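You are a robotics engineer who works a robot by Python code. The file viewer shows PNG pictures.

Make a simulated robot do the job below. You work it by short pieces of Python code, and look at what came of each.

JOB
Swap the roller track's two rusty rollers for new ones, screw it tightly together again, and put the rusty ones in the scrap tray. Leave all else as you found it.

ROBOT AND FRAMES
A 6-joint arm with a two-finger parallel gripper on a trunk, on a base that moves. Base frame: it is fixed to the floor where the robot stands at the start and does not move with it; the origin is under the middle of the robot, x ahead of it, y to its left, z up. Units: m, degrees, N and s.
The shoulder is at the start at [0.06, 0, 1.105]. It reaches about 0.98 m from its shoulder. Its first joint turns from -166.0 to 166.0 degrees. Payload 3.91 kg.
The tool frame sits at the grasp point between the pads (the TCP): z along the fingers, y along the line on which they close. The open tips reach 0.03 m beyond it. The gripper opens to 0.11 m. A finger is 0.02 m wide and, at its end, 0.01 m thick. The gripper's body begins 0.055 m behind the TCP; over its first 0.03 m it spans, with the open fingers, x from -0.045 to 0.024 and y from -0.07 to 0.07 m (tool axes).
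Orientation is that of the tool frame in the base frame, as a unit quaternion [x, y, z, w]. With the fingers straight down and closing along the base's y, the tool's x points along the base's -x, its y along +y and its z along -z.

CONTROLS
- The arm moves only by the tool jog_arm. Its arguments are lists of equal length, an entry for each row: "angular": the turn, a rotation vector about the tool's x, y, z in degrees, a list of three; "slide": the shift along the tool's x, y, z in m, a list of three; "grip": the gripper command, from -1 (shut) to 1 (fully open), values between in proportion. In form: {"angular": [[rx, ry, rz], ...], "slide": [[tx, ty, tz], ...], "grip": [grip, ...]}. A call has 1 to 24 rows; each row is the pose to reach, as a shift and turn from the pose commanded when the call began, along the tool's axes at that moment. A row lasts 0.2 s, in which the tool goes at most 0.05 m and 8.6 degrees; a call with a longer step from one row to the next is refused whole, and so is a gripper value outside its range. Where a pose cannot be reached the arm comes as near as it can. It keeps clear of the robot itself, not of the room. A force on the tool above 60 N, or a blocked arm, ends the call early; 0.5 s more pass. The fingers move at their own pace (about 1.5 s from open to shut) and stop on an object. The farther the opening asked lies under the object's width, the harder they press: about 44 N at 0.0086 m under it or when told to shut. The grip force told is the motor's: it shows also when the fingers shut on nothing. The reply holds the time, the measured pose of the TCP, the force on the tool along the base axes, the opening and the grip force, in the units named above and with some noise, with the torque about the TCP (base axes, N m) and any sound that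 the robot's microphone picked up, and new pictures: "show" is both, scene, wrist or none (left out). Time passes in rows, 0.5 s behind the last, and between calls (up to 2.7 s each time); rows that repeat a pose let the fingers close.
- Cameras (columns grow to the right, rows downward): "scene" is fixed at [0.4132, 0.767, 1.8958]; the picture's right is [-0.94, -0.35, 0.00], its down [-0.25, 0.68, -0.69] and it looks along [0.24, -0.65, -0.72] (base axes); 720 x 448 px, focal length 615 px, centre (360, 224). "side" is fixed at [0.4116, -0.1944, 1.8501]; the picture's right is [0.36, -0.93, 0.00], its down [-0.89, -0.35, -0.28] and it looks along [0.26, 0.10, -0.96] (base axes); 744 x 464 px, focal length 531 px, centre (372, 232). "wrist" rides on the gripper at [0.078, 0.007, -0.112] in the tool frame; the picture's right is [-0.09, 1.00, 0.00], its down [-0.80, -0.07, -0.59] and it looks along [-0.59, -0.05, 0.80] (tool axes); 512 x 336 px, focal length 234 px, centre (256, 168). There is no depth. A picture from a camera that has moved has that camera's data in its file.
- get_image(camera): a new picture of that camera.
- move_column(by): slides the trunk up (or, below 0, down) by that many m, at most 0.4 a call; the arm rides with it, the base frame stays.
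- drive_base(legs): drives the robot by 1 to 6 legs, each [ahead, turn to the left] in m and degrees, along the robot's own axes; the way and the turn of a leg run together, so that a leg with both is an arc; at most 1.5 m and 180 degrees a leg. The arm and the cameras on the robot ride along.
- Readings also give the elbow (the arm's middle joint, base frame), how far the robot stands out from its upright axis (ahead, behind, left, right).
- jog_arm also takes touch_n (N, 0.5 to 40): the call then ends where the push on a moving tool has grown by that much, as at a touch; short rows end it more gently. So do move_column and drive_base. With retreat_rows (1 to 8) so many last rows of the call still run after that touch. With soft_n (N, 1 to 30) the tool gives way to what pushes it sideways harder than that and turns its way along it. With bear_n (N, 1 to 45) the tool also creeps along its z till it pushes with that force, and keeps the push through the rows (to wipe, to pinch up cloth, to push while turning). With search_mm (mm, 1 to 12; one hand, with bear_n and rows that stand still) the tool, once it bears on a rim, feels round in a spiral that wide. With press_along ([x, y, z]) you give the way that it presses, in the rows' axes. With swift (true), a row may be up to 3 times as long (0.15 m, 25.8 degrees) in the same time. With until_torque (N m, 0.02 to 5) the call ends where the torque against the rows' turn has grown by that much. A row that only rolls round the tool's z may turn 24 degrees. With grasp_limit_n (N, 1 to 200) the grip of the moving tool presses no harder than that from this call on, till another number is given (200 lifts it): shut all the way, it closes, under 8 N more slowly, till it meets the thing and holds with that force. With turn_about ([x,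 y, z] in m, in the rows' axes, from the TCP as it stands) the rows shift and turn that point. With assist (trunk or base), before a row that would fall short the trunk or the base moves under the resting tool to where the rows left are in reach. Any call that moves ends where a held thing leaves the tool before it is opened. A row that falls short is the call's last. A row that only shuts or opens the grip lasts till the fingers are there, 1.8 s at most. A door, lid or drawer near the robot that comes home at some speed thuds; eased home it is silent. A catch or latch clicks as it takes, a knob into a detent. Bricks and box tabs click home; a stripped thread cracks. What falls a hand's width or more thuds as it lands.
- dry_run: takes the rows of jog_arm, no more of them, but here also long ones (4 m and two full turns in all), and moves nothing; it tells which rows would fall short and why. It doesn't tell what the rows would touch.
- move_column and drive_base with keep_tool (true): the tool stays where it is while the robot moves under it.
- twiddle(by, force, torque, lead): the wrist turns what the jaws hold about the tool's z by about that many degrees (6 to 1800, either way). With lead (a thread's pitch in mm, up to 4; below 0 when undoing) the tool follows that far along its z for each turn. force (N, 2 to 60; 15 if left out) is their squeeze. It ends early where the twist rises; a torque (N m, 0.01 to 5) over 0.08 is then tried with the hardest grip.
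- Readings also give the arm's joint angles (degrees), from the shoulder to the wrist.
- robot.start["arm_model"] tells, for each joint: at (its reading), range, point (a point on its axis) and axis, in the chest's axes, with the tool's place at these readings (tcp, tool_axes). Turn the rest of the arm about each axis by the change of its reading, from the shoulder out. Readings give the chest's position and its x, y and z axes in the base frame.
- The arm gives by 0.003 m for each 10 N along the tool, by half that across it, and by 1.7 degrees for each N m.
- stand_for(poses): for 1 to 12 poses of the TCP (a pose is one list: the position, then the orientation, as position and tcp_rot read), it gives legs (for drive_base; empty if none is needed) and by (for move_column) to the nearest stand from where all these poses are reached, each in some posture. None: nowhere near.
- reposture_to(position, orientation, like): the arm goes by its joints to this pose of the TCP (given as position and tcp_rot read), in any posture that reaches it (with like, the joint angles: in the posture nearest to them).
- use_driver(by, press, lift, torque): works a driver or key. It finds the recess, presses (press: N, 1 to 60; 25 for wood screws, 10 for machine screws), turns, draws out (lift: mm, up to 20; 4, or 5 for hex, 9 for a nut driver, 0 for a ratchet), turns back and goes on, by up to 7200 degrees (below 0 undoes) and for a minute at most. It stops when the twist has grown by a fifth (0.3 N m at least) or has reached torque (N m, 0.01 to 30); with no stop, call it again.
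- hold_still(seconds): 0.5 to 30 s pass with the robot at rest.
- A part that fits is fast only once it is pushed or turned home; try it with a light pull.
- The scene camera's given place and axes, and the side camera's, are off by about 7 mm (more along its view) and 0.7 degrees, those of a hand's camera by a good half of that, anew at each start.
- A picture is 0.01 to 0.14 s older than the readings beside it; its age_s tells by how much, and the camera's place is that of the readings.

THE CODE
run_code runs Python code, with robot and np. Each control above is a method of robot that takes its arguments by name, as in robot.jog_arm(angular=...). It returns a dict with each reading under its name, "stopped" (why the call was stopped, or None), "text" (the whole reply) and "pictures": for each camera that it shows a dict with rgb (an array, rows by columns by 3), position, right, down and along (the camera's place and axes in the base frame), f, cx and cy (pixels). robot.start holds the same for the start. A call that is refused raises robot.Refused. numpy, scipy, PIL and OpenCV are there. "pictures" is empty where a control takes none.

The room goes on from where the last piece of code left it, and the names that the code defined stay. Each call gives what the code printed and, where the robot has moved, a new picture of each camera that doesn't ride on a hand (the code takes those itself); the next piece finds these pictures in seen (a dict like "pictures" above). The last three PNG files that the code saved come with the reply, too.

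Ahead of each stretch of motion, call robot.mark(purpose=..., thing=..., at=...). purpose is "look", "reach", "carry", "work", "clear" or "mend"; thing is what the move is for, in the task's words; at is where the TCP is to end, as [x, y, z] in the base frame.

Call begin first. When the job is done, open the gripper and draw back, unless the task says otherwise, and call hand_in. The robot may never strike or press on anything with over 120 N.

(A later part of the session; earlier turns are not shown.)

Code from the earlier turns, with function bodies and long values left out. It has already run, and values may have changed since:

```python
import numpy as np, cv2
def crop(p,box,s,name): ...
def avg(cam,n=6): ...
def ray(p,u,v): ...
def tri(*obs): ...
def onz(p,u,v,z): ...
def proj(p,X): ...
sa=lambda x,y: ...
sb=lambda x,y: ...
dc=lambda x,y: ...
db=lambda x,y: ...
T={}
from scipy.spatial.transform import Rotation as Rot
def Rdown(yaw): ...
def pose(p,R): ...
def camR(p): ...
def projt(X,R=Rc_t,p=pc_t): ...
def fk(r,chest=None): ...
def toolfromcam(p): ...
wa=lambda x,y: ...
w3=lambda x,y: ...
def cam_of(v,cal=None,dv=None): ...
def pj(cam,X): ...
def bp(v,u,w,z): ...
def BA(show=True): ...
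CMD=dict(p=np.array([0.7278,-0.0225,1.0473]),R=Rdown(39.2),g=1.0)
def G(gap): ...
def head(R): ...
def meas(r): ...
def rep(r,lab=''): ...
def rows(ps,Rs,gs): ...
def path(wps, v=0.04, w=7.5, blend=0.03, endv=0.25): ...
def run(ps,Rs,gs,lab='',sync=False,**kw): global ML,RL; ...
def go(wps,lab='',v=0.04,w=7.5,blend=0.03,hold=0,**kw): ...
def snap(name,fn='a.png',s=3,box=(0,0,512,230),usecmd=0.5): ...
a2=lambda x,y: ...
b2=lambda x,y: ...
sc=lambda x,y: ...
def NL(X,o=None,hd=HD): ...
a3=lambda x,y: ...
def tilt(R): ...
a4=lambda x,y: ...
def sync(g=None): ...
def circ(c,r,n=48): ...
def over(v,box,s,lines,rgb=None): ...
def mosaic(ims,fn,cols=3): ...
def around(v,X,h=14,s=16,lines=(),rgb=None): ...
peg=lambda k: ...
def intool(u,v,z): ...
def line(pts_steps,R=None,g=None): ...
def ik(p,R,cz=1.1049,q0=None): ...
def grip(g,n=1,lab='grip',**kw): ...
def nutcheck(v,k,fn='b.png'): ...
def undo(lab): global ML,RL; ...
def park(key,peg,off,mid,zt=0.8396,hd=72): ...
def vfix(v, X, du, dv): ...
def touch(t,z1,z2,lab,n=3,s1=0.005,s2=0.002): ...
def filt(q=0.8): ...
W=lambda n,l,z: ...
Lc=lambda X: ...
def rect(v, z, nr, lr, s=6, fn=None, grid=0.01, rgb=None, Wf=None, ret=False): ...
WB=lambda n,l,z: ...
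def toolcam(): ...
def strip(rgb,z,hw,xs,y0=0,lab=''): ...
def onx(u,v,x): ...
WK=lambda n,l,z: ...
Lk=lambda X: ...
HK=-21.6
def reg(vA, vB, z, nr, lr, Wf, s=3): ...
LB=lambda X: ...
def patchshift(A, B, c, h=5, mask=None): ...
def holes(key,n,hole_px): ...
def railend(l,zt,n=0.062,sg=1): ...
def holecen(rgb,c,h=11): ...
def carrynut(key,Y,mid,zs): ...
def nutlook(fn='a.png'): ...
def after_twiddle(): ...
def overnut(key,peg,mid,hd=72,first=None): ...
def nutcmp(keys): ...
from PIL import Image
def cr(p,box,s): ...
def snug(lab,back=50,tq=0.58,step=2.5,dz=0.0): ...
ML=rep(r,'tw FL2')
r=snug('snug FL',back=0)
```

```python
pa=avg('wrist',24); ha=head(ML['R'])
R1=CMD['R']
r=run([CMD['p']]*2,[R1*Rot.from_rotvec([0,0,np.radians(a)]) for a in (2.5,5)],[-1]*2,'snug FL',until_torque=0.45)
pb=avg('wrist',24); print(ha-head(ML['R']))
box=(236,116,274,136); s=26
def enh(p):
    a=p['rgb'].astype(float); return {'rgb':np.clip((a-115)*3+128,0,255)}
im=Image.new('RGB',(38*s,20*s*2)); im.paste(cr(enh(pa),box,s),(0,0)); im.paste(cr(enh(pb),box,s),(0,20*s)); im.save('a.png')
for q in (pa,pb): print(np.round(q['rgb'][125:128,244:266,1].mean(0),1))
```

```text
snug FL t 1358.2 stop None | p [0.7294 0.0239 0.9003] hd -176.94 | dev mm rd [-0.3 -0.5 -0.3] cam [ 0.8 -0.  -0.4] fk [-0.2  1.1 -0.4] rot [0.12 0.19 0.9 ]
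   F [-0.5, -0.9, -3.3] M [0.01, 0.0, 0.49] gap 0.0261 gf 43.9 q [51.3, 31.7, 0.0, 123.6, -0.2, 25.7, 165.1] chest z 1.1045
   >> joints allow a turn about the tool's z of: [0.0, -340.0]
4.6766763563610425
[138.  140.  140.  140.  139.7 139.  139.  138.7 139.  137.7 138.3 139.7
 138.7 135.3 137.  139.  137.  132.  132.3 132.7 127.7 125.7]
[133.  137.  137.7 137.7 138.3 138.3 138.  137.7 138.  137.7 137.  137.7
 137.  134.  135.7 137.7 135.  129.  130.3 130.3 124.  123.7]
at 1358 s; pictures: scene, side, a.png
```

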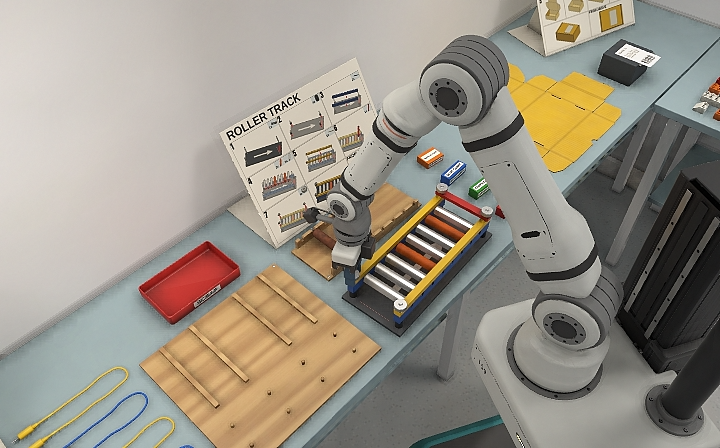

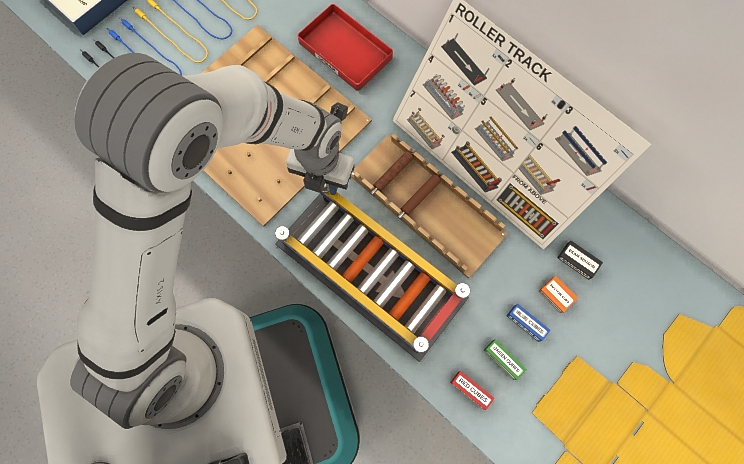

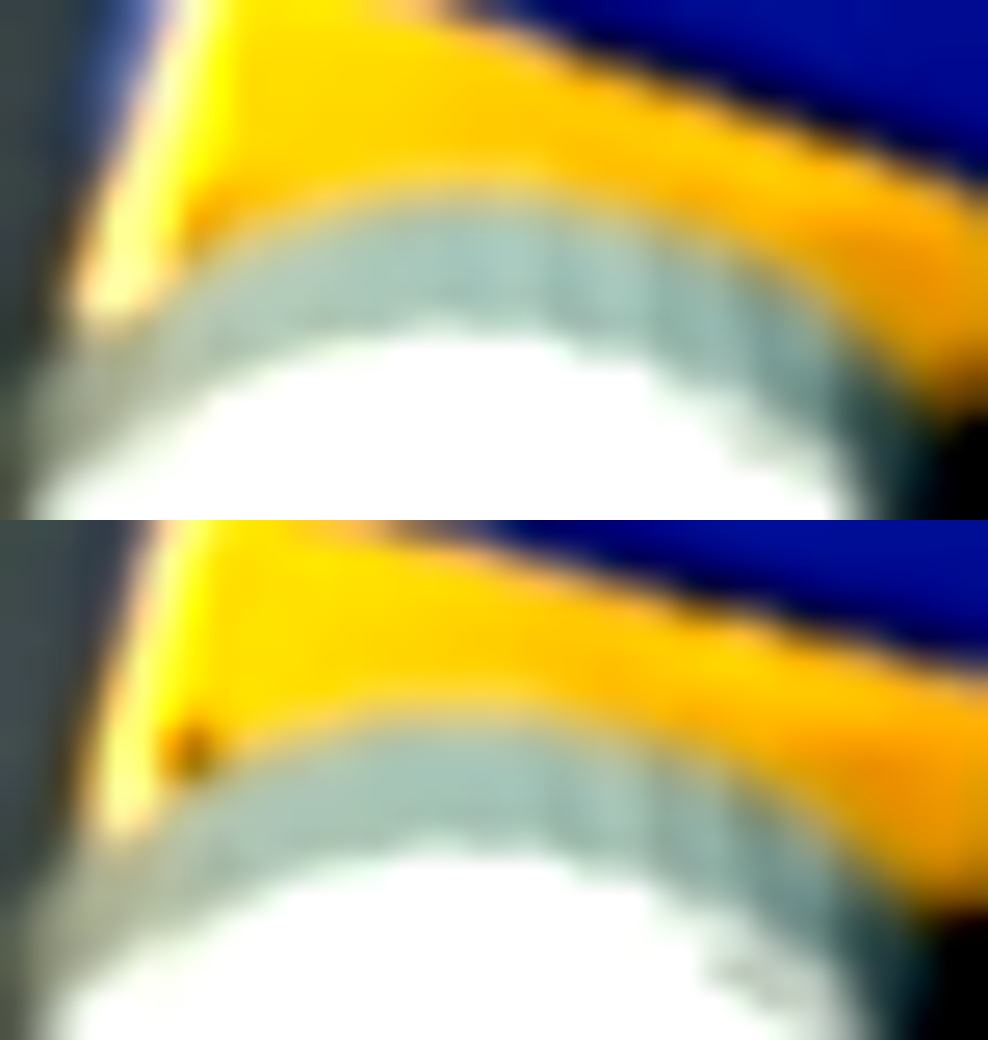

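```python
HT=68.5
TC=np.mean([T[k][:2] for k in('trayNR','trayFR','trayFL','trayNL')],0); print(TC,[T[k] for k in('trayNR','trayFR','trayFL','trayNL')])
RT=Rot.from_euler('z',HT-90,degrees=True)
def WT(n,l,z): return np.array([*TC,0])+RT.apply([n,l,0])+[0,0,z]
def Lt(p): return RT.inv().apply(np.array(p)-[*TC,0])
Sn=avg('scene',6);Dn=avg('side',6)
ims=[rect(v,0.827,(-0.09,0.13),(-0.2,0.13),3,Wf=WT,rgb=np.clip(q['rgb'],0,255).astype(np.uint8),grid=0.02) for v,q in(('S',Sn),('D',Dn))]
im=Image.new('RGB',(ims[0].width,ims[0].height*2)); im.paste(ims[0],(0,0)); im.paste(ims[1],(0,ims[0].height)); im.save('a.png')
def Rlean(a,h=248.5): return Rot.from_rotvec(-np.radians(a)*RT.apply([0,1,0]))*Rdown(h)
print(Rlean(10).apply([0,0,1]))
for n in (0.02,0.012,-0.02,-0.025):
  for a in (0,5,10,15):
    R=Rlean(a); out=[]
    for zz in (0.815,0.87):
        p=WT(n,0,zz)-R.apply([0,0,0.023]); out.append(ik(p,R,q0=np.array([40,60,0,70,0,50,100.])))
    print(n,a,out)
```

```text
[1.078  0.1242] [array([0.9907, 0.059 , 0.8274]), array([1.0978, 0.0168, 0.8274]), array([1.1654, 0.1904, 0.8274]), array([1.0583, 0.2305, 0.8274])]
[ 0.1616 -0.0636 -0.9848]
0.02 0 [(array([ 39.1,  89.2,  11.2,   0. ,  78.4, 111.7]), 0.0119), (array([ 39.1,  85.1,  11.2,   0. ,  82.6, 111.7]), 0.0099)]
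0.02 5 [(array([ 38.5,  83.7,  22.8,  -2. ,  68.8, 112.9]), 0.0), (array([ 38.5,  78.1,  26.1,  -2. ,  71.2, 112.8]), 0.0)]
0.02 10 [(array([ 38. ,  76.5,  38.6,  -4.7,  55.8, 115.1]), 0.0), (array([ 38. ,  71.5,  40.3,  -4.5,  59.1, 114.8]), 0.0)]
0.02 15 [(array([ 37.4,  72.4,  47.9,  -8.2,  46.1, 118.4]), 0.0), (array([ 37.4,  67.4,  49.4,  -7.7,  49.6, 117.7]), 0.0)]
0.012 0 [(array([ 38.9,  89.2,  11.2,   0. ,  79. , 111.9]), 0.0057), (array([ 38.9,  85.1,  11.2,   0. ,  83.2, 111.9]), 0.0037)]
0.012 5 [(array([ 38.3,  79.9,  30.9,  -2.1,  64.6, 113.3]), 0.0), (array([ 38.3,  74.7,  33. ,  -2.1,  67.7, 113.2]), 0.0)]
0.012 10 [(array([ 37.7,  74.5,  42.8,  -4.8,  53.6, 115.6]), 0.0), (array([ 37.7,  69.5,  44.3,  -4.6,  57. , 115.3]), 0.0)]
0.012 15 [(array([ 37.1,  70.9,  51.2,  -8.5,  44.4, 119. ]), 0.0), (array([ 37.1,  65.9,  52.6,  -8. ,  48. , 118.3]), 0.0)]
-0.02 0 [(array([ 37.9,  76. ,  39. ,   0. ,  65. , 112.8]), 0.0), (array([ 37.9,  71.1,  40.5,   0. ,  68.4, 112.8]), 0.0)]
-0.02 5 [(array([ 37.3,  71.6,  48.6,  -2.4,  55.3, 114.7]), 0.0), (array([ 37.3,  66.7,  49.8,  -2.3,  58.9, 114.5]), 0.0)]
-0.02 10 [(array([ 36.7,  68.3,  56.1,  -5.6,  46.6, 117.6]), 0.0), (array([ 36.7,  63.4,  57.2,  -5.3,  50.4, 117.1]), 0.0)]
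-0.02 15 [(array([ 36.1,  65.8,  62.4, -10. ,  38.6, 121.8]), 0.0), (array([ 36.1,  60.8,  63.5,  -9.2,  42.4, 120.8]), 0.0)]
-0.025 0 [(array([ 37.8,  74.7,  41.7,   0. ,  63.6, 113. ]), 0.0), (array([ 37.8,  69.8,  43.1,   0. ,  67.1, 113. ]), 0.0)]
-0.025 5 [(array([ 37.2,  70.6,  50.6,  -2.5,  54.2, 114.9]), 0.0), (array([ 37.2,  65.8,  51.8,  -2.4,  57.9, 114.7]), 0.0)]
-0.025 10 [(array([ 36.5,  67.5,  57.8,  -5.7,  45.6, 117.9]), 0.0), (array([ 36.5,  62.6,  58.9,  -5.4,  49.5, 117.4]), 0.0)]
-0.025 15 [(array([ 35.9,  65.1,  63.9, -10.2,  37.7, 122.2]), 0.0), (array([ 35.9,  60.1,  65. ,  -9.4,  41.7, 121.2]), 0.0)]
at 1358 s; pictures: a.png
```

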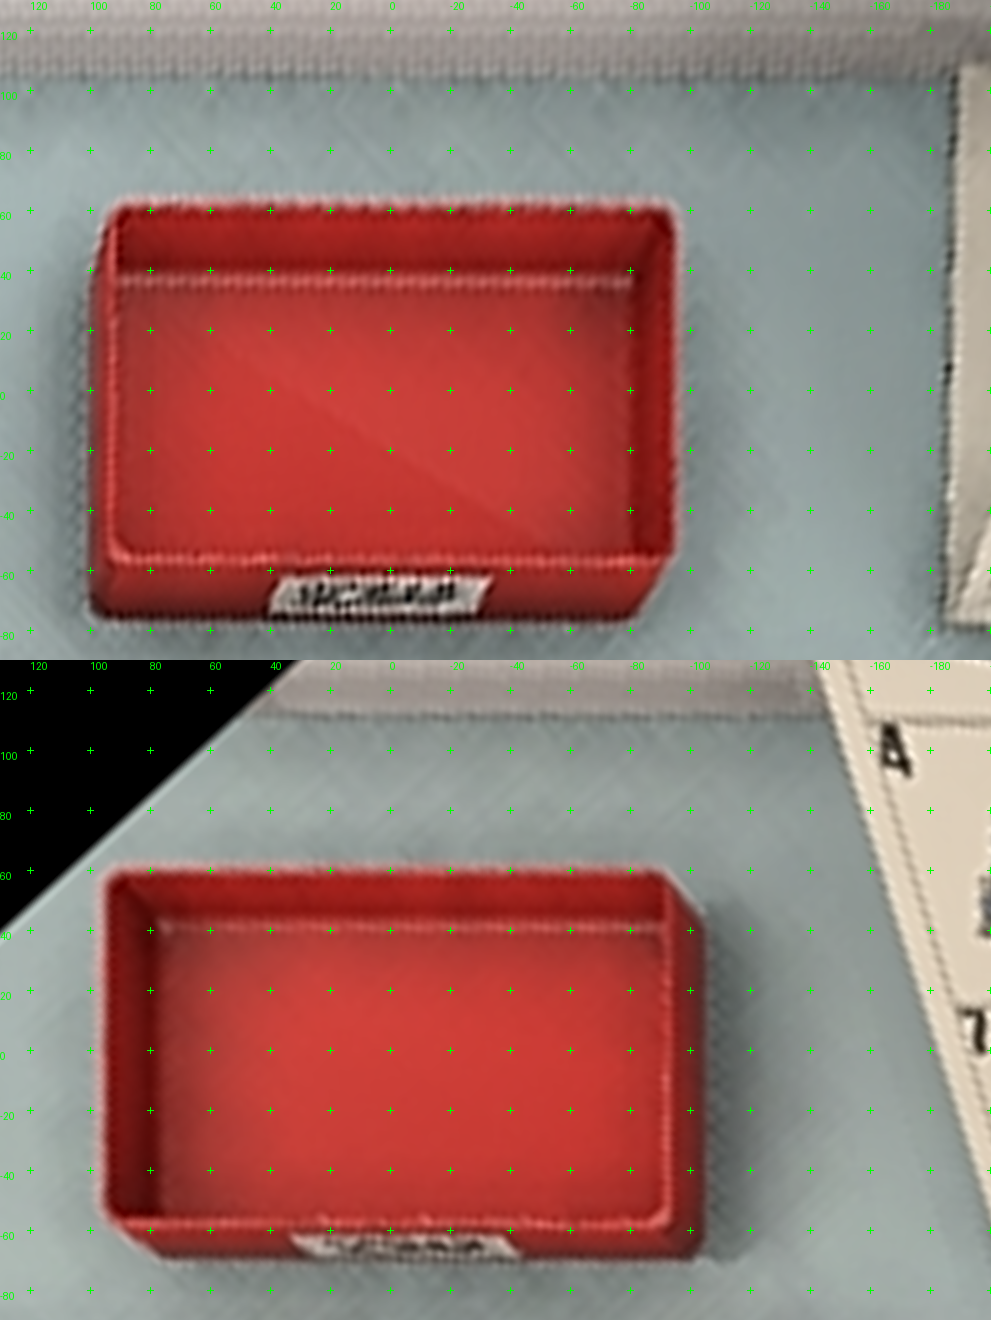

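```python
robot.mark(purpose='clear',thing='thumb nut',at=(CMD['p']+[0,0,0.035]).tolist())
grip(G(0.040),1,'let go')
e=(ML['R']*CMD['R'].inv()).as_rotvec(); CMD['R']=Rot.from_rotvec(0.7*e)*CMD['R']; filt(0.4)
h0=head(CMD['R'])%360
t=WK(0.0004,0.0948,0.8485); print(t,Lt(t),Lt(WK(0.0004,0.0189,0.8485)))
robot.mark(purpose='reach',thing='left rusty roller',at=t.tolist())
p0=CMD['p'].copy()
r=go([(p0+[0,0,0.036],Rdown(h0+8),None),(0.35*p0+0.65*t+[0,0,0.075],Rdown(h0+100),G(0.034)),(t+[0,0,0.06],Rdown(HK-10),G(0.032)),(t+[0,0,0.022],Rdown(HK),G(0.032))],'over rusty 1',v=0.035,w=8.2,blend=0.012); filt()
snap('x1',fn=None,usecmd=1); print(Lk(CMD['p']),head(ML['R']))
rect('x1',0.8235,(-0.08,0.08),(-0.01,0.14),6,'a.png',Wf=WK);
```

```text
let go t 1359.3 stop None | p [0.7286 0.0249 0.9012] hd -177.49 | dev mm rd [-1.5  1.3  0.1] cam [0.2 0.6 1.5] fk [-0.4  1.1  0.8] rot [0.14 0.22 0.35]
   F [-0.02, -0.28, -1.36] M [0.0, 0.01, -0.03] gap 0.0401 gf 0.0 q [51.3, 31.5, 0.0, 123.7, -0.2, 25.7, 165.7] chest z 1.1045
   >> joints allow a turn about the tool's z of: [0.0, -340.0]
[ 0.8295 -0.0838  0.8485] [-0.155  -0.2846  0.8485] [-0.1551 -0.3605  0.8485]
over rusty 1 t 1363.9 stop None | p [ 0.8293 -0.0837  0.8711] hd -21.57 | dev mm rd [-0.8  0.4  1.3] cam [ 0.4 -0.7  0.1] fk [0.2 0.  0.1] rot [-0.22  0.02  0.03]
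   F [0.4, 0.2, 0.0] M [0.01, -0.03, -0.02] gap 0.0318 gf 0.1 q [60.1, 45.7, 0.0, 99.4, -0.3, 34.9, 1.0] chest z 1.1045
   >> joints allow a turn about the tool's z of: [170.0, -170.0]
[0.0002 0.0948 0.871 ] -21.571957707918667
at 1364 s; pictures: scene, side, a.png
```

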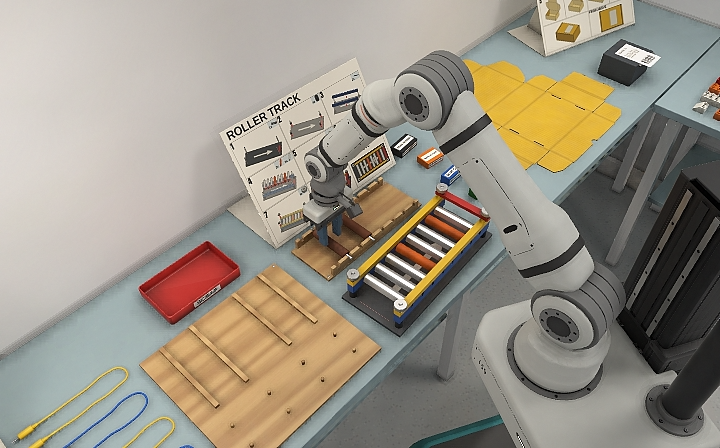

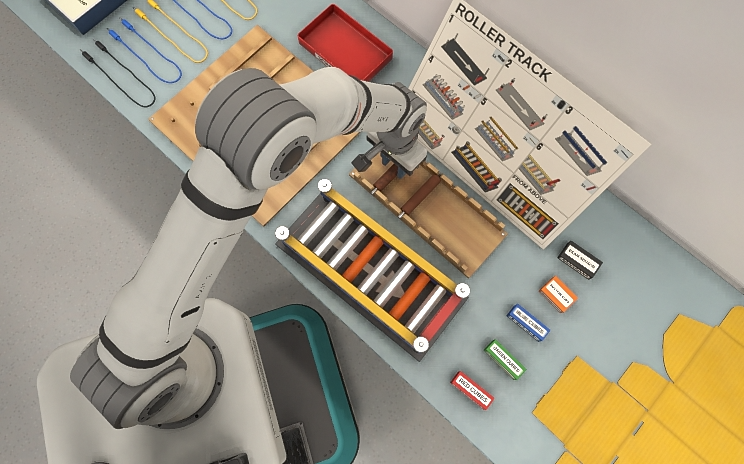

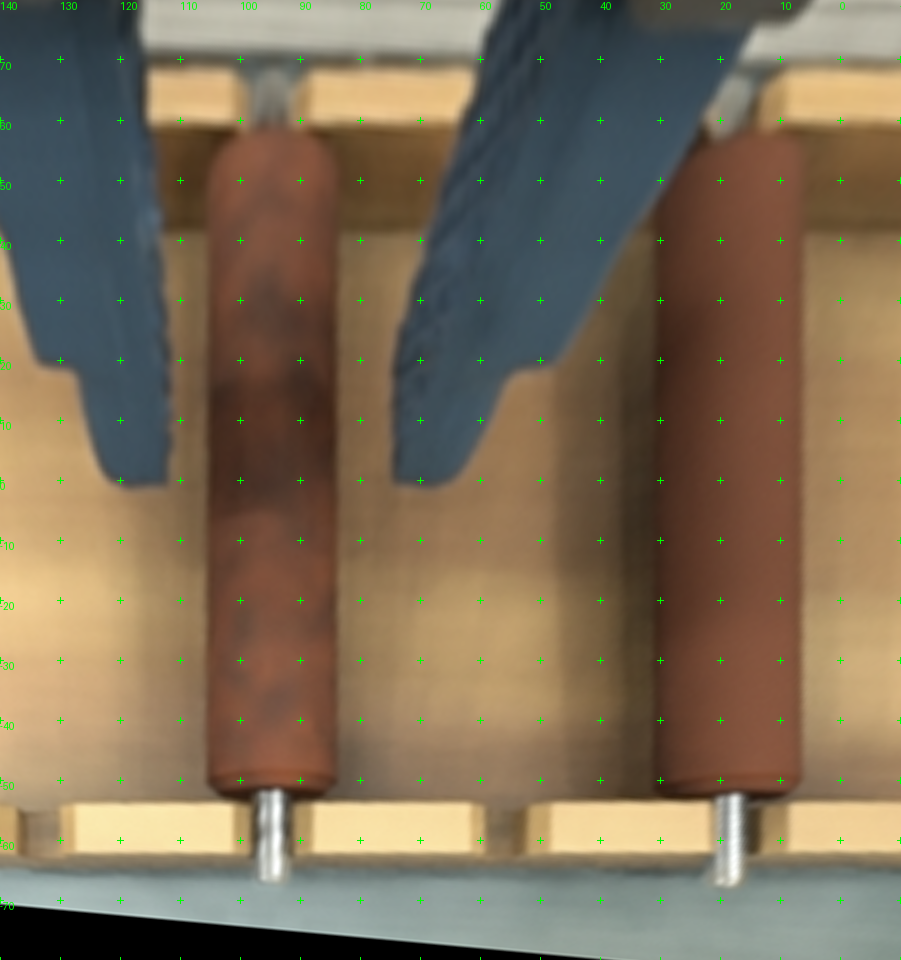

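```python
def totray(name,t,n,lean,via):
    go([(t,None,None)],'at '+name,v=0.015); filt(0.4)
    r=grip(-1,1,'grip roller',grasp_limit_n=35)
    if not 0.017<r['finger_gap']<0.024: print('bad grip'); return
    R=Rlean(lean); off=-R.apply([0,0,0.025]); tf=WT(n,0,0.815)+off
    robot.mark(purpose='carry',thing=name,at=tf.tolist())
    p0=CMD['p'].copy()
    wps=[(p0+[0,0,0.028],None,None)]+via+[(WT(n-0.012,-0.004,0.872)+off,R,None),(WT(n,0,0.845)+off,R,None)]
    ps,Rs,gs=path(wps,0.034,7.5,0.014); print(len(ps), min(ik(p,Rr,q0=np.array([40,60,0,70,0,50,60.]))[0][2] for p,Rr in zip(ps[-6:],Rs[-6:])))
    run(ps,Rs,gs,'over tray'); filt()
    return tf
via=[(WT(-0.162,-0.245,0.915),Rdown(HK-5),None),(WT(-0.125,-0.095,0.925),Rlean(3,-72),None)]
tf=totray('left rusty roller',WK(0.0004,0.0947,0.8485),0.018,8,via)
snap('x2',fn='a.png',s=2,box=(0,0,512,336),usecmd=1); print(Lt(CMD['p']))
rect('x2',0.827,(-0.08,0.08),(-0.11,0.11),4,'b.png',Wf=WT,grid=0.02);
```

```text
at left rusty roller t 1365.0 stop None | p [ 0.8301 -0.0846  0.8483] hd -21.64 | dev mm rd [ 0.9 -1.3 -0.9] cam [-0.2  0.   0. ] fk [ 0.8 -0.3  0.5] rot [-0.22  0.01 -0.04]
   F [0.7, 0.1, 0.3] M [0.03, 0.02, -0.02] gap 0.0318 gf 0.0 q [60.1, 48.1, 0.0, 99.0, -0.4, 32.8, 1.2] chest z 1.1045
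   >> joints allow a turn about the tool's z of: [170.0, -170.0]
grip roller t 1366.0 stop None | p [ 0.8303 -0.0845  0.8477] hd -21.64 | dev mm rd [ 0.8 -0.8 -1. ] cam [-0.4  0.6 -0.1] fk [ 0.3  0.2 -0.4] rot [-0.22 -0.   -0.04]
   F [-0.17, -0.03, 0.37] M [0.0, -0.01, -0.01] gap 0.0205 gf 32.4 q [60.1, 48.2, 0.0, 99.0, -0.4, 32.7, 1.2] chest z 1.1045
   >> joints allow a turn about the tool's z of: [170.0, -170.0]
17 36.6
over tray t 1369.8 stop None | p [1.0918 0.1183 0.8702] hd -111.43 | dev mm rd [ 0.6 -0.1  0.6] cam [ 0.1 -2.2  0.4] fk [-0.2 -0.3  0.1] rot [-0.15 -0.39  0.07]
   F [0.0, -0.4, -1.2] M [-0.03, 0.0, -0.02] gap 0.0205 gf 32.4 q [38.1, 74.4, 0.0, 37.6, -3.7, 60.3, 114.2] chest z 1.1045
   >> joints allow a turn about the tool's z of: [50.0, -280.0]
[ 0.0148 -0.0004  0.8701]
at 1370 s; pictures: scene, side, a.png, b.png
```

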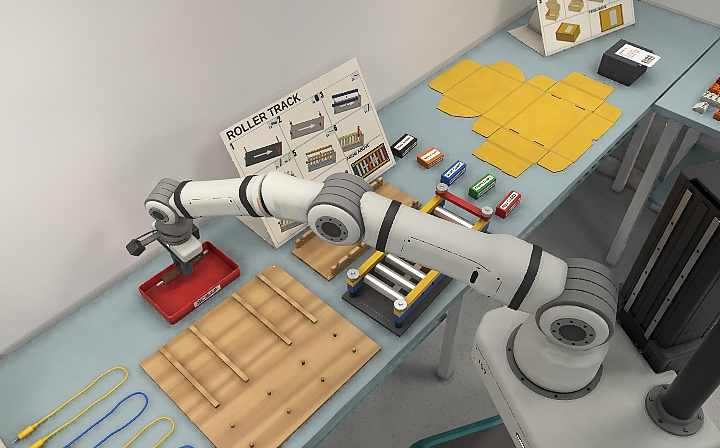

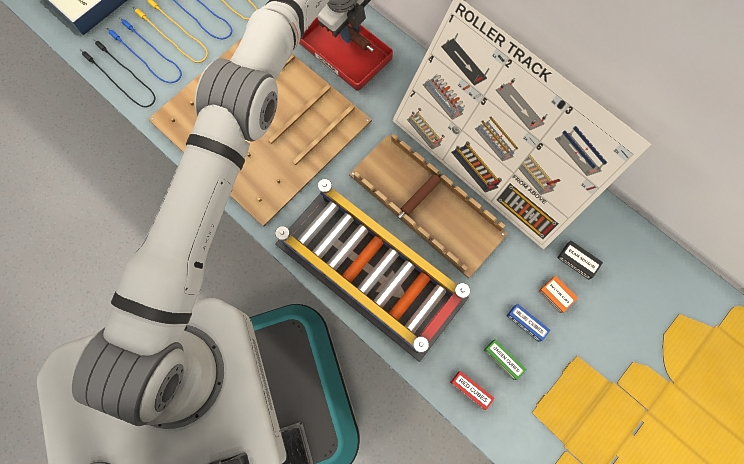

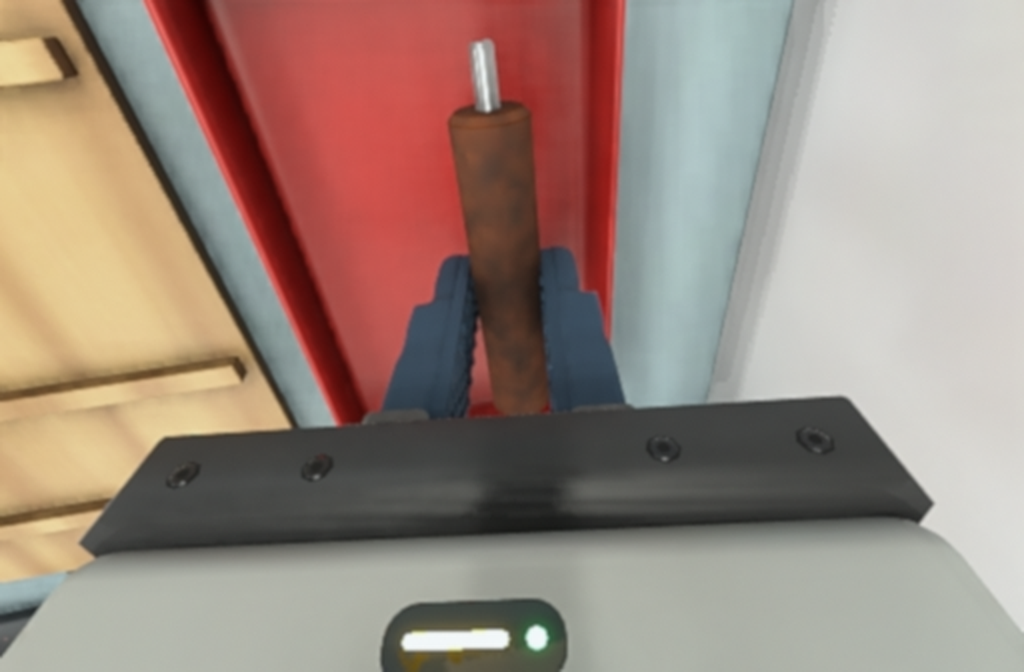

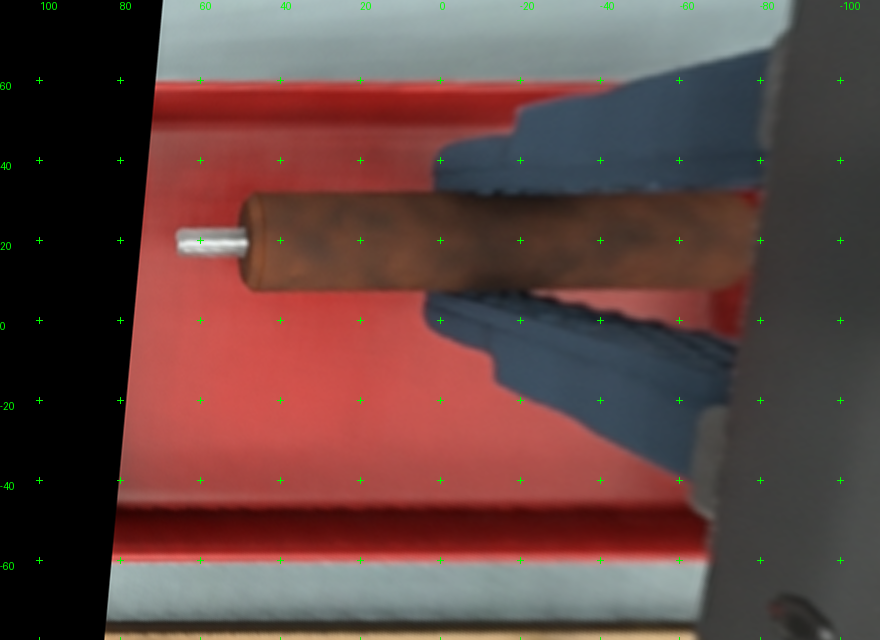

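```python
r=run(*line([([tf[0],tf[1],0.846],0.005),([tf[0],tf[1],0.826],0.002)]),'roller down',touch_n=5); CMD['p'][:2]=tf[:2]
print(Lt(ML['p']))
snap('x3',fn='a.png',s=2,box=(0,0,512,336),usecmd=1)
```

```text
roller down t 1372.8 stop stopped in row 13: the force on the tool changed by as much as was asked; the commanded pose now lies on the row's line, as far along as the tool got | p [1.092  0.1187 0.8376] hd -111.39 | dev mm rd [ 0.7  0.2 11.5] cam [ 0.5 -0.6 11.7] fk [ 0.2 -0.4 11.8] rot [-0.23 -0.37  0.11]
   F [-0.1, -0.3, 1.3] M [-0.01, 0.0, 0.03] gap 0.0205 gf 32.3 q [38.1, 77.6, 0.0, 36.0, -3.8, 58.7, 114.3] chest z 1.1045
   >> joints allow a turn about the tool's z of: [50.0, -280.0]
   >> stopped in row 13: the force on the tool changed by as much as was asked; the commanded pose now lies on the row's line, as far along as the tool got
   (synced)
[0.015  0.     0.8376]
at 1373 s; pictures: scene, side, a.png
```

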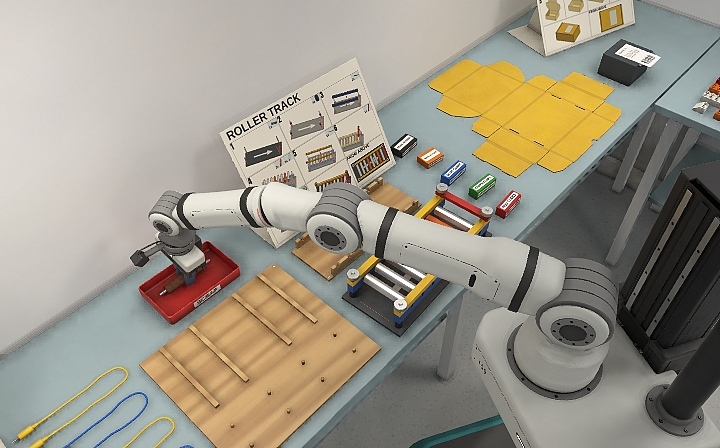

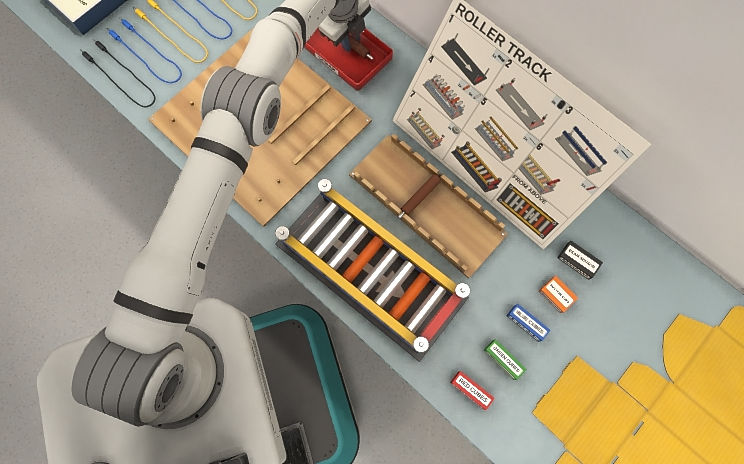

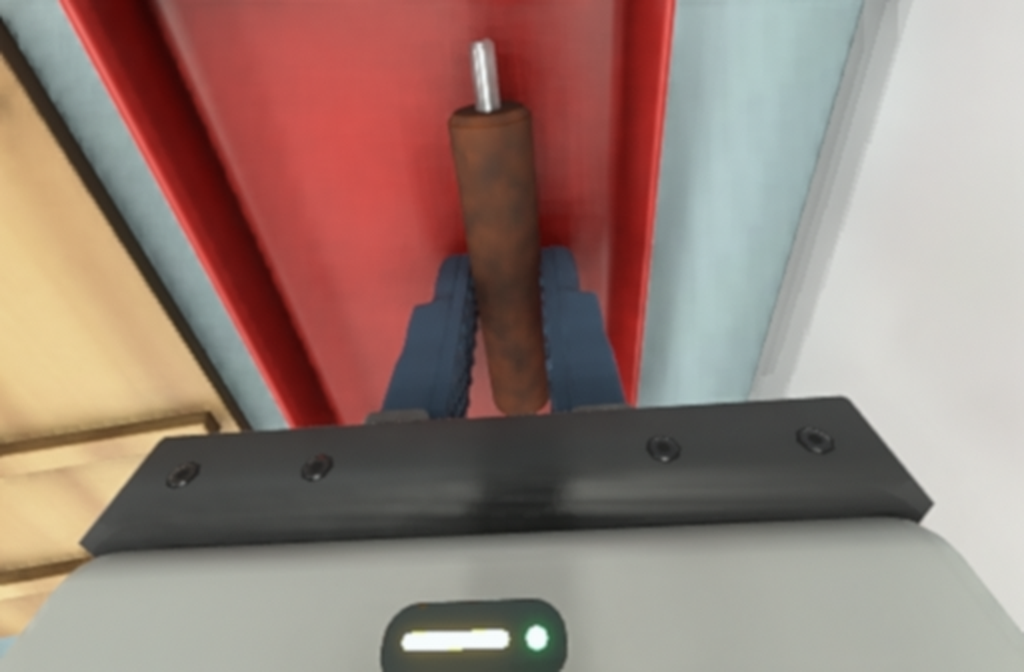

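```python
up=-CMD['R'].apply([0,0,0.04])
robot.mark(purpose='clear',thing='left rusty roller',at=(CMD['p']+up).tolist())
grip(G(0.029),1,'let go')
t=WK(0.0004,0.0187,0.8485)
robot.mark(purpose='reach',thing='right rusty roller',at=t.tolist())
p0=CMD['p'].copy()
r=go([(p0+up,None,None),(WT(-0.125,-0.095,0.92),Rlean(2,-66),G(0.032)),(WT(-0.160,-0.25,0.915),Rdown(HK-6),None),(t+[0,0,0.055],Rdown(HK),None),(t+[0,0,0.022],None,None)],'over rusty 2',v=0.04,w=8,blend=0.014); filt()
snap('x4',fn=None,usecmd=1); print(Lk(CMD['p']),head(ML['R']))
rect('x4',0.8235,(-0.08,0.08),(-0.04,0.08),6,'a.png',Wf=WK)
Sn=avg('scene',4);Dn=avg('side',4)
ims=[rect(v,0.812,(-0.09,0.09),(-0.12,0.12),3,Wf=WT,rgb=np.clip(q['rgb'],0,255).astype(np.uint8),grid=0.02) for v,q in(('S',Sn),('D',Dn))]
im=Image.new('RGB',(ims[0].width,ims[0].height*2)); im.paste(ims[0],(0,0)); im.paste(ims[1],(0,ims[0].height)); im.save('b.png')
```

```text
let go t 1373.6 stop None | p [1.092  0.1187 0.8371] hd -111.39 | dev mm rd [ 0.9  0.3 -0.5] cam [ 0.6 -0.7 -0.3] fk [-0.1 -0.4 -0.6] rot [-0.23 -0.33  0.11]
   F [0.11, -0.08, 0.35] M [0.01, 0.01, 0.01] gap 0.0289 gf 0.0 q [38.1, 77.7, 0.0, 35.9, -3.8, 58.8, 114.3] chest z 1.1045
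   >> joints allow a turn about the tool's z of: [50.0, -280.0]
over rusty 2 t 1377.5 stop None | p [ 0.801  -0.1545  0.8694] hd -21.76 | dev mm rd [-0.6 -0.1 -0.9] cam [-0.5  0.4 -1.8] fk [-0.3 -0.2 -0.8] rot [-0.14 -0.13 -0.16]
   F [-0.3, -0.1, 0.2] M [-0.02, -0.02, 0.01] gap 0.0313 gf 0.1 q [68.0, 46.1, 0.0, 98.7, -0.1, 35.0, -6.8] chest z 1.1045
   >> joints allow a turn about the tool's z of: [180.0, -160.0]
[0.     0.0185 0.8696] -21.75920044863045
at 1377 s; pictures: scene, side, a.png, b.png
```

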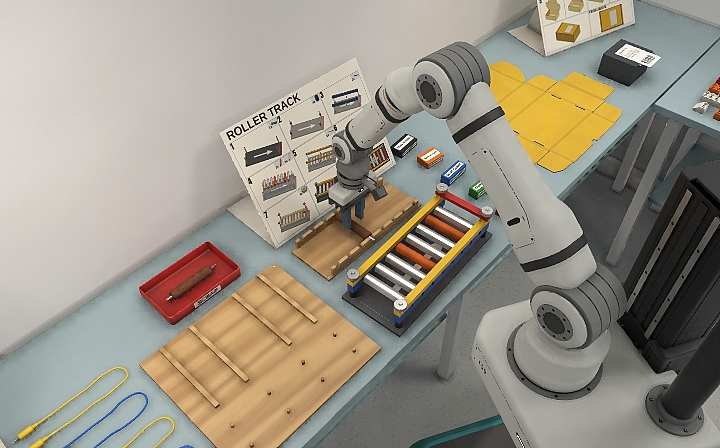

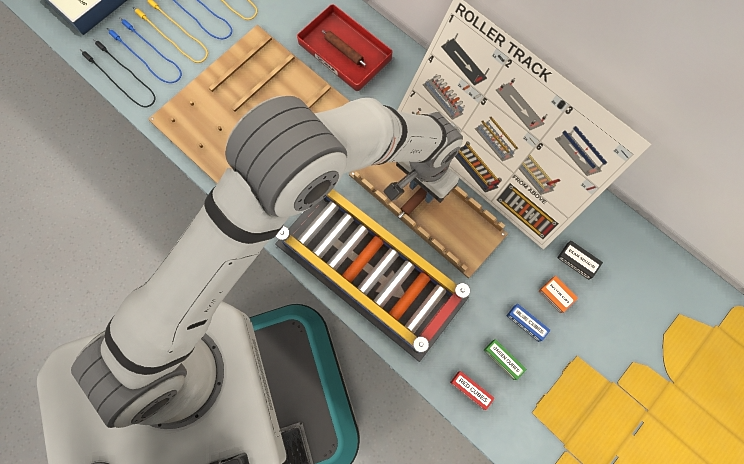

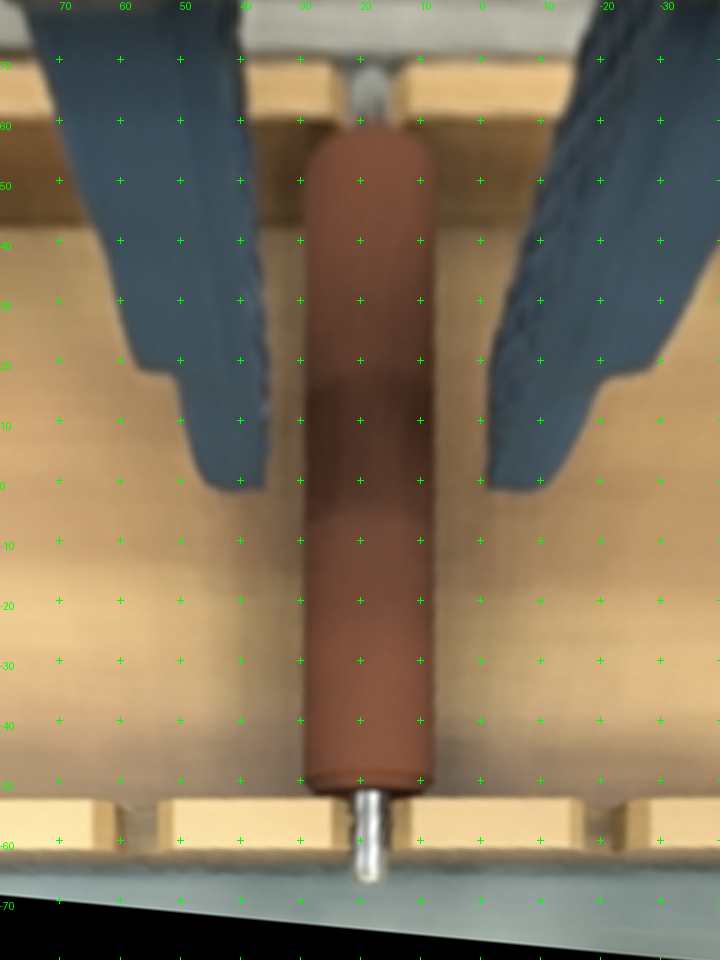

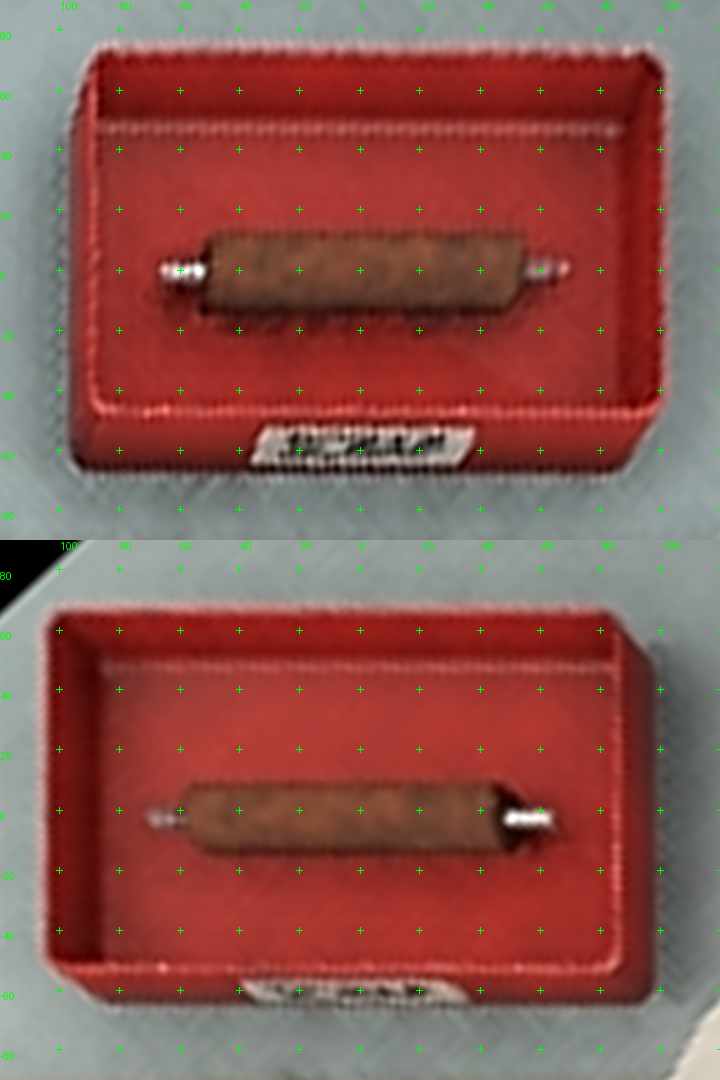

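```python
t=WK(0.0004,0.0184,0.8485)
go([(t,None,None)],'at rusty 2',v=0.015); filt(0.4)
r=grip(-1,1,'grip roller',grasp_limit_n=35)
def trayview(fn='b.png',z=0.812):
    Sn=avg('scene',4);Dn=avg('side',4)
    ims=[rect(v,z,(-0.09,0.09),(-0.12,0.12),3,Wf=WT,rgb=np.clip(q['rgb'],0,255).astype(np.uint8),grid=0.02) for v,q in(('S',Sn),('D',Dn))]
    im=Image.new('RGB',(ims[0].width,ims[0].height*2)); im.paste(ims[0],(0,0)); im.paste(ims[1],(0,ims[0].height)); im.save(fn)
trayview()
```

```text
at rusty 2 t 1378.5 stop None | p [ 0.8014 -0.1542  0.8486] hd -21.73 | dev mm rd [-0.4  0.9  0. ] cam [-0.3 -0.5 -0. ] fk [0.6 0.8 0.4] rot [-0.15 -0.13 -0.13]
   F [-0.7, 0.5, -0.4] M [-0.01, 0.0, 0.01] gap 0.0313 gf 0.1 q [67.9, 48.4, 0.0, 98.3, -0.1, 33.1, -6.8] chest z 1.1045
   >> joints allow a turn about the tool's z of: [180.0, -160.0]
grip roller t 1379.5 stop None | p [ 0.8014 -0.1542  0.8484] hd -21.76 | dev mm rd [-0.3  0.6 -0.4] cam [-0.3 -0.8 -0.4] fk [0.6 0.4 0.3] rot [-0.15 -0.13 -0.16]
   F [0.08, 0.4, 0.45] M [0.01, 0.03, 0.0] gap 0.0209 gf 34.3 q [67.9, 48.4, 0.0, 98.3, -0.1, 33.1, -6.7] chest z 1.1045
   >> joints allow a turn about the tool's z of: [180.0, -160.0]
at 1380 s; pictures: scene, side, b.png
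```

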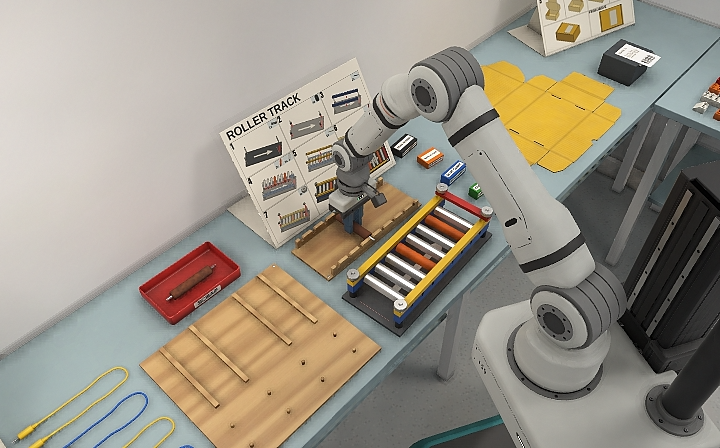

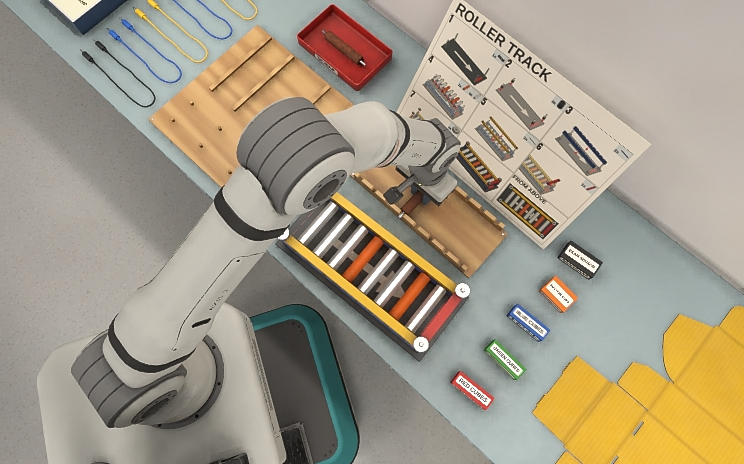

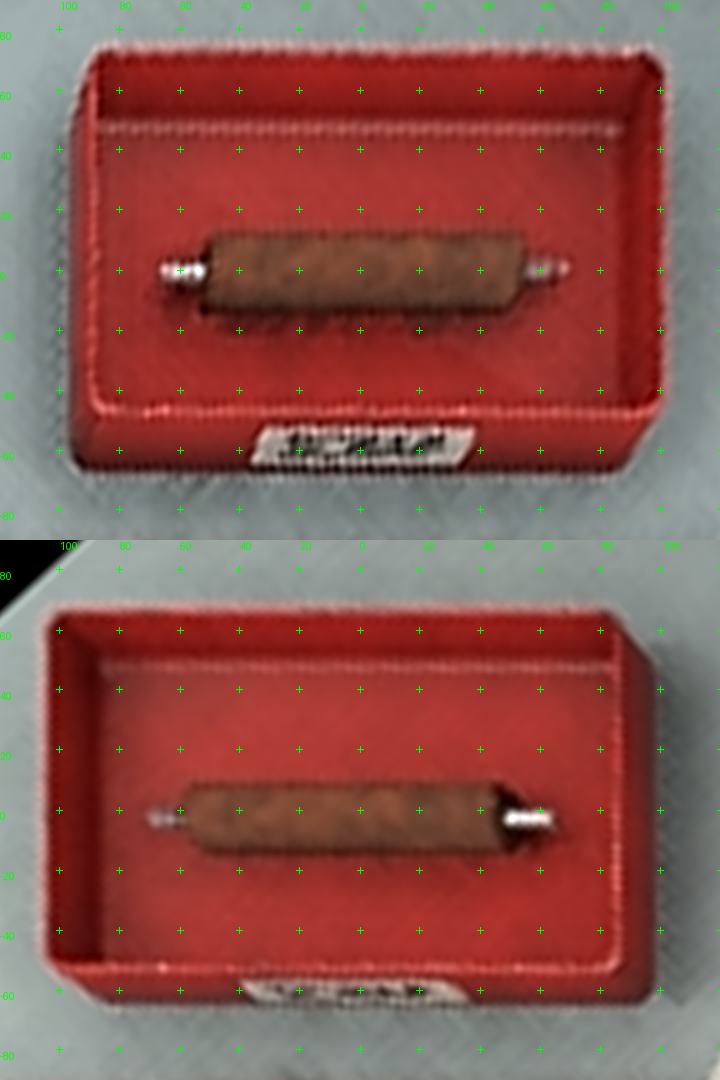

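```python
n=0.031; R=Rlean(10); off=-R.apply([0,0,0.025]); tf=WT(n,0,0.813)+off
robot.mark(purpose='carry',thing='right rusty roller',at=tf.tolist())
p0=CMD['p'].copy()
wps=[(p0+[0,0,0.028],None,None),(WT(-0.162,-0.325,0.912),None,None),(WT(-0.162,-0.235,0.92),Rdown(HK-10),None),(WT(-0.125,-0.095,0.925),Rlean(3,-72),None),(WT(n-0.014,-0.004,0.874)+off,R,None),(WT(n,0,0.847)+off,R,None)]
ps,Rs,gs=path(wps,0.034,7.5,0.014); print(len(ps), [ik(p,Rr,q0=np.array([40,60,0,70,0,50,60.]))[0][2] for p,Rr in zip(ps[-6:],Rs[-6:])], ik(tf,R,q0=np.array([40,60,0,70,0,50,60.])))
run(ps,Rs,gs,'over tray'); filt()
snap('x5',fn='a.png',s=2,box=(0,0,512,336),usecmd=1); print(Lt(CMD['p']-off))
mosaic([rect('x5',z,(-0.07,0.08),(-0.08,0.08),4,Wf=WT,grid=0.01) for z in (0.813,0.827)],'b.png')
```

```text
19 [np.float64(71.5), np.float64(63.8), np.float64(54.7), np.float64(43.8), np.float64(36.3), np.float64(33.3)] (array([ 38.3,  79.8,  31.5,  -4.4,  59.5, 114.4]), 0.0)
over tray t 1384.0 stop None | p [1.1037 0.1139 0.8717] hd -111.51 | dev mm rd [ 0.3 -0.4 -0.1] cam [ 2.1 -0.7  0.2] fk [ 1.1 -0.6  0.3] rot [-0.08 -0.13 -0.01]
   F [0.7, -0.3, -0.5] M [0.03, 0.01, 0.01] gap 0.0209 gf 34.3 q [38.3, 76.6, 0.0, 32.8, -4.4, 61.3, 114.3] chest z 1.1045
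   >> joints allow a turn about the tool's z of: [50.0, -280.0]
[ 0.0318 -0.0001  0.8471]
at 1384 s; pictures: scene, side, a.png, b.png
```

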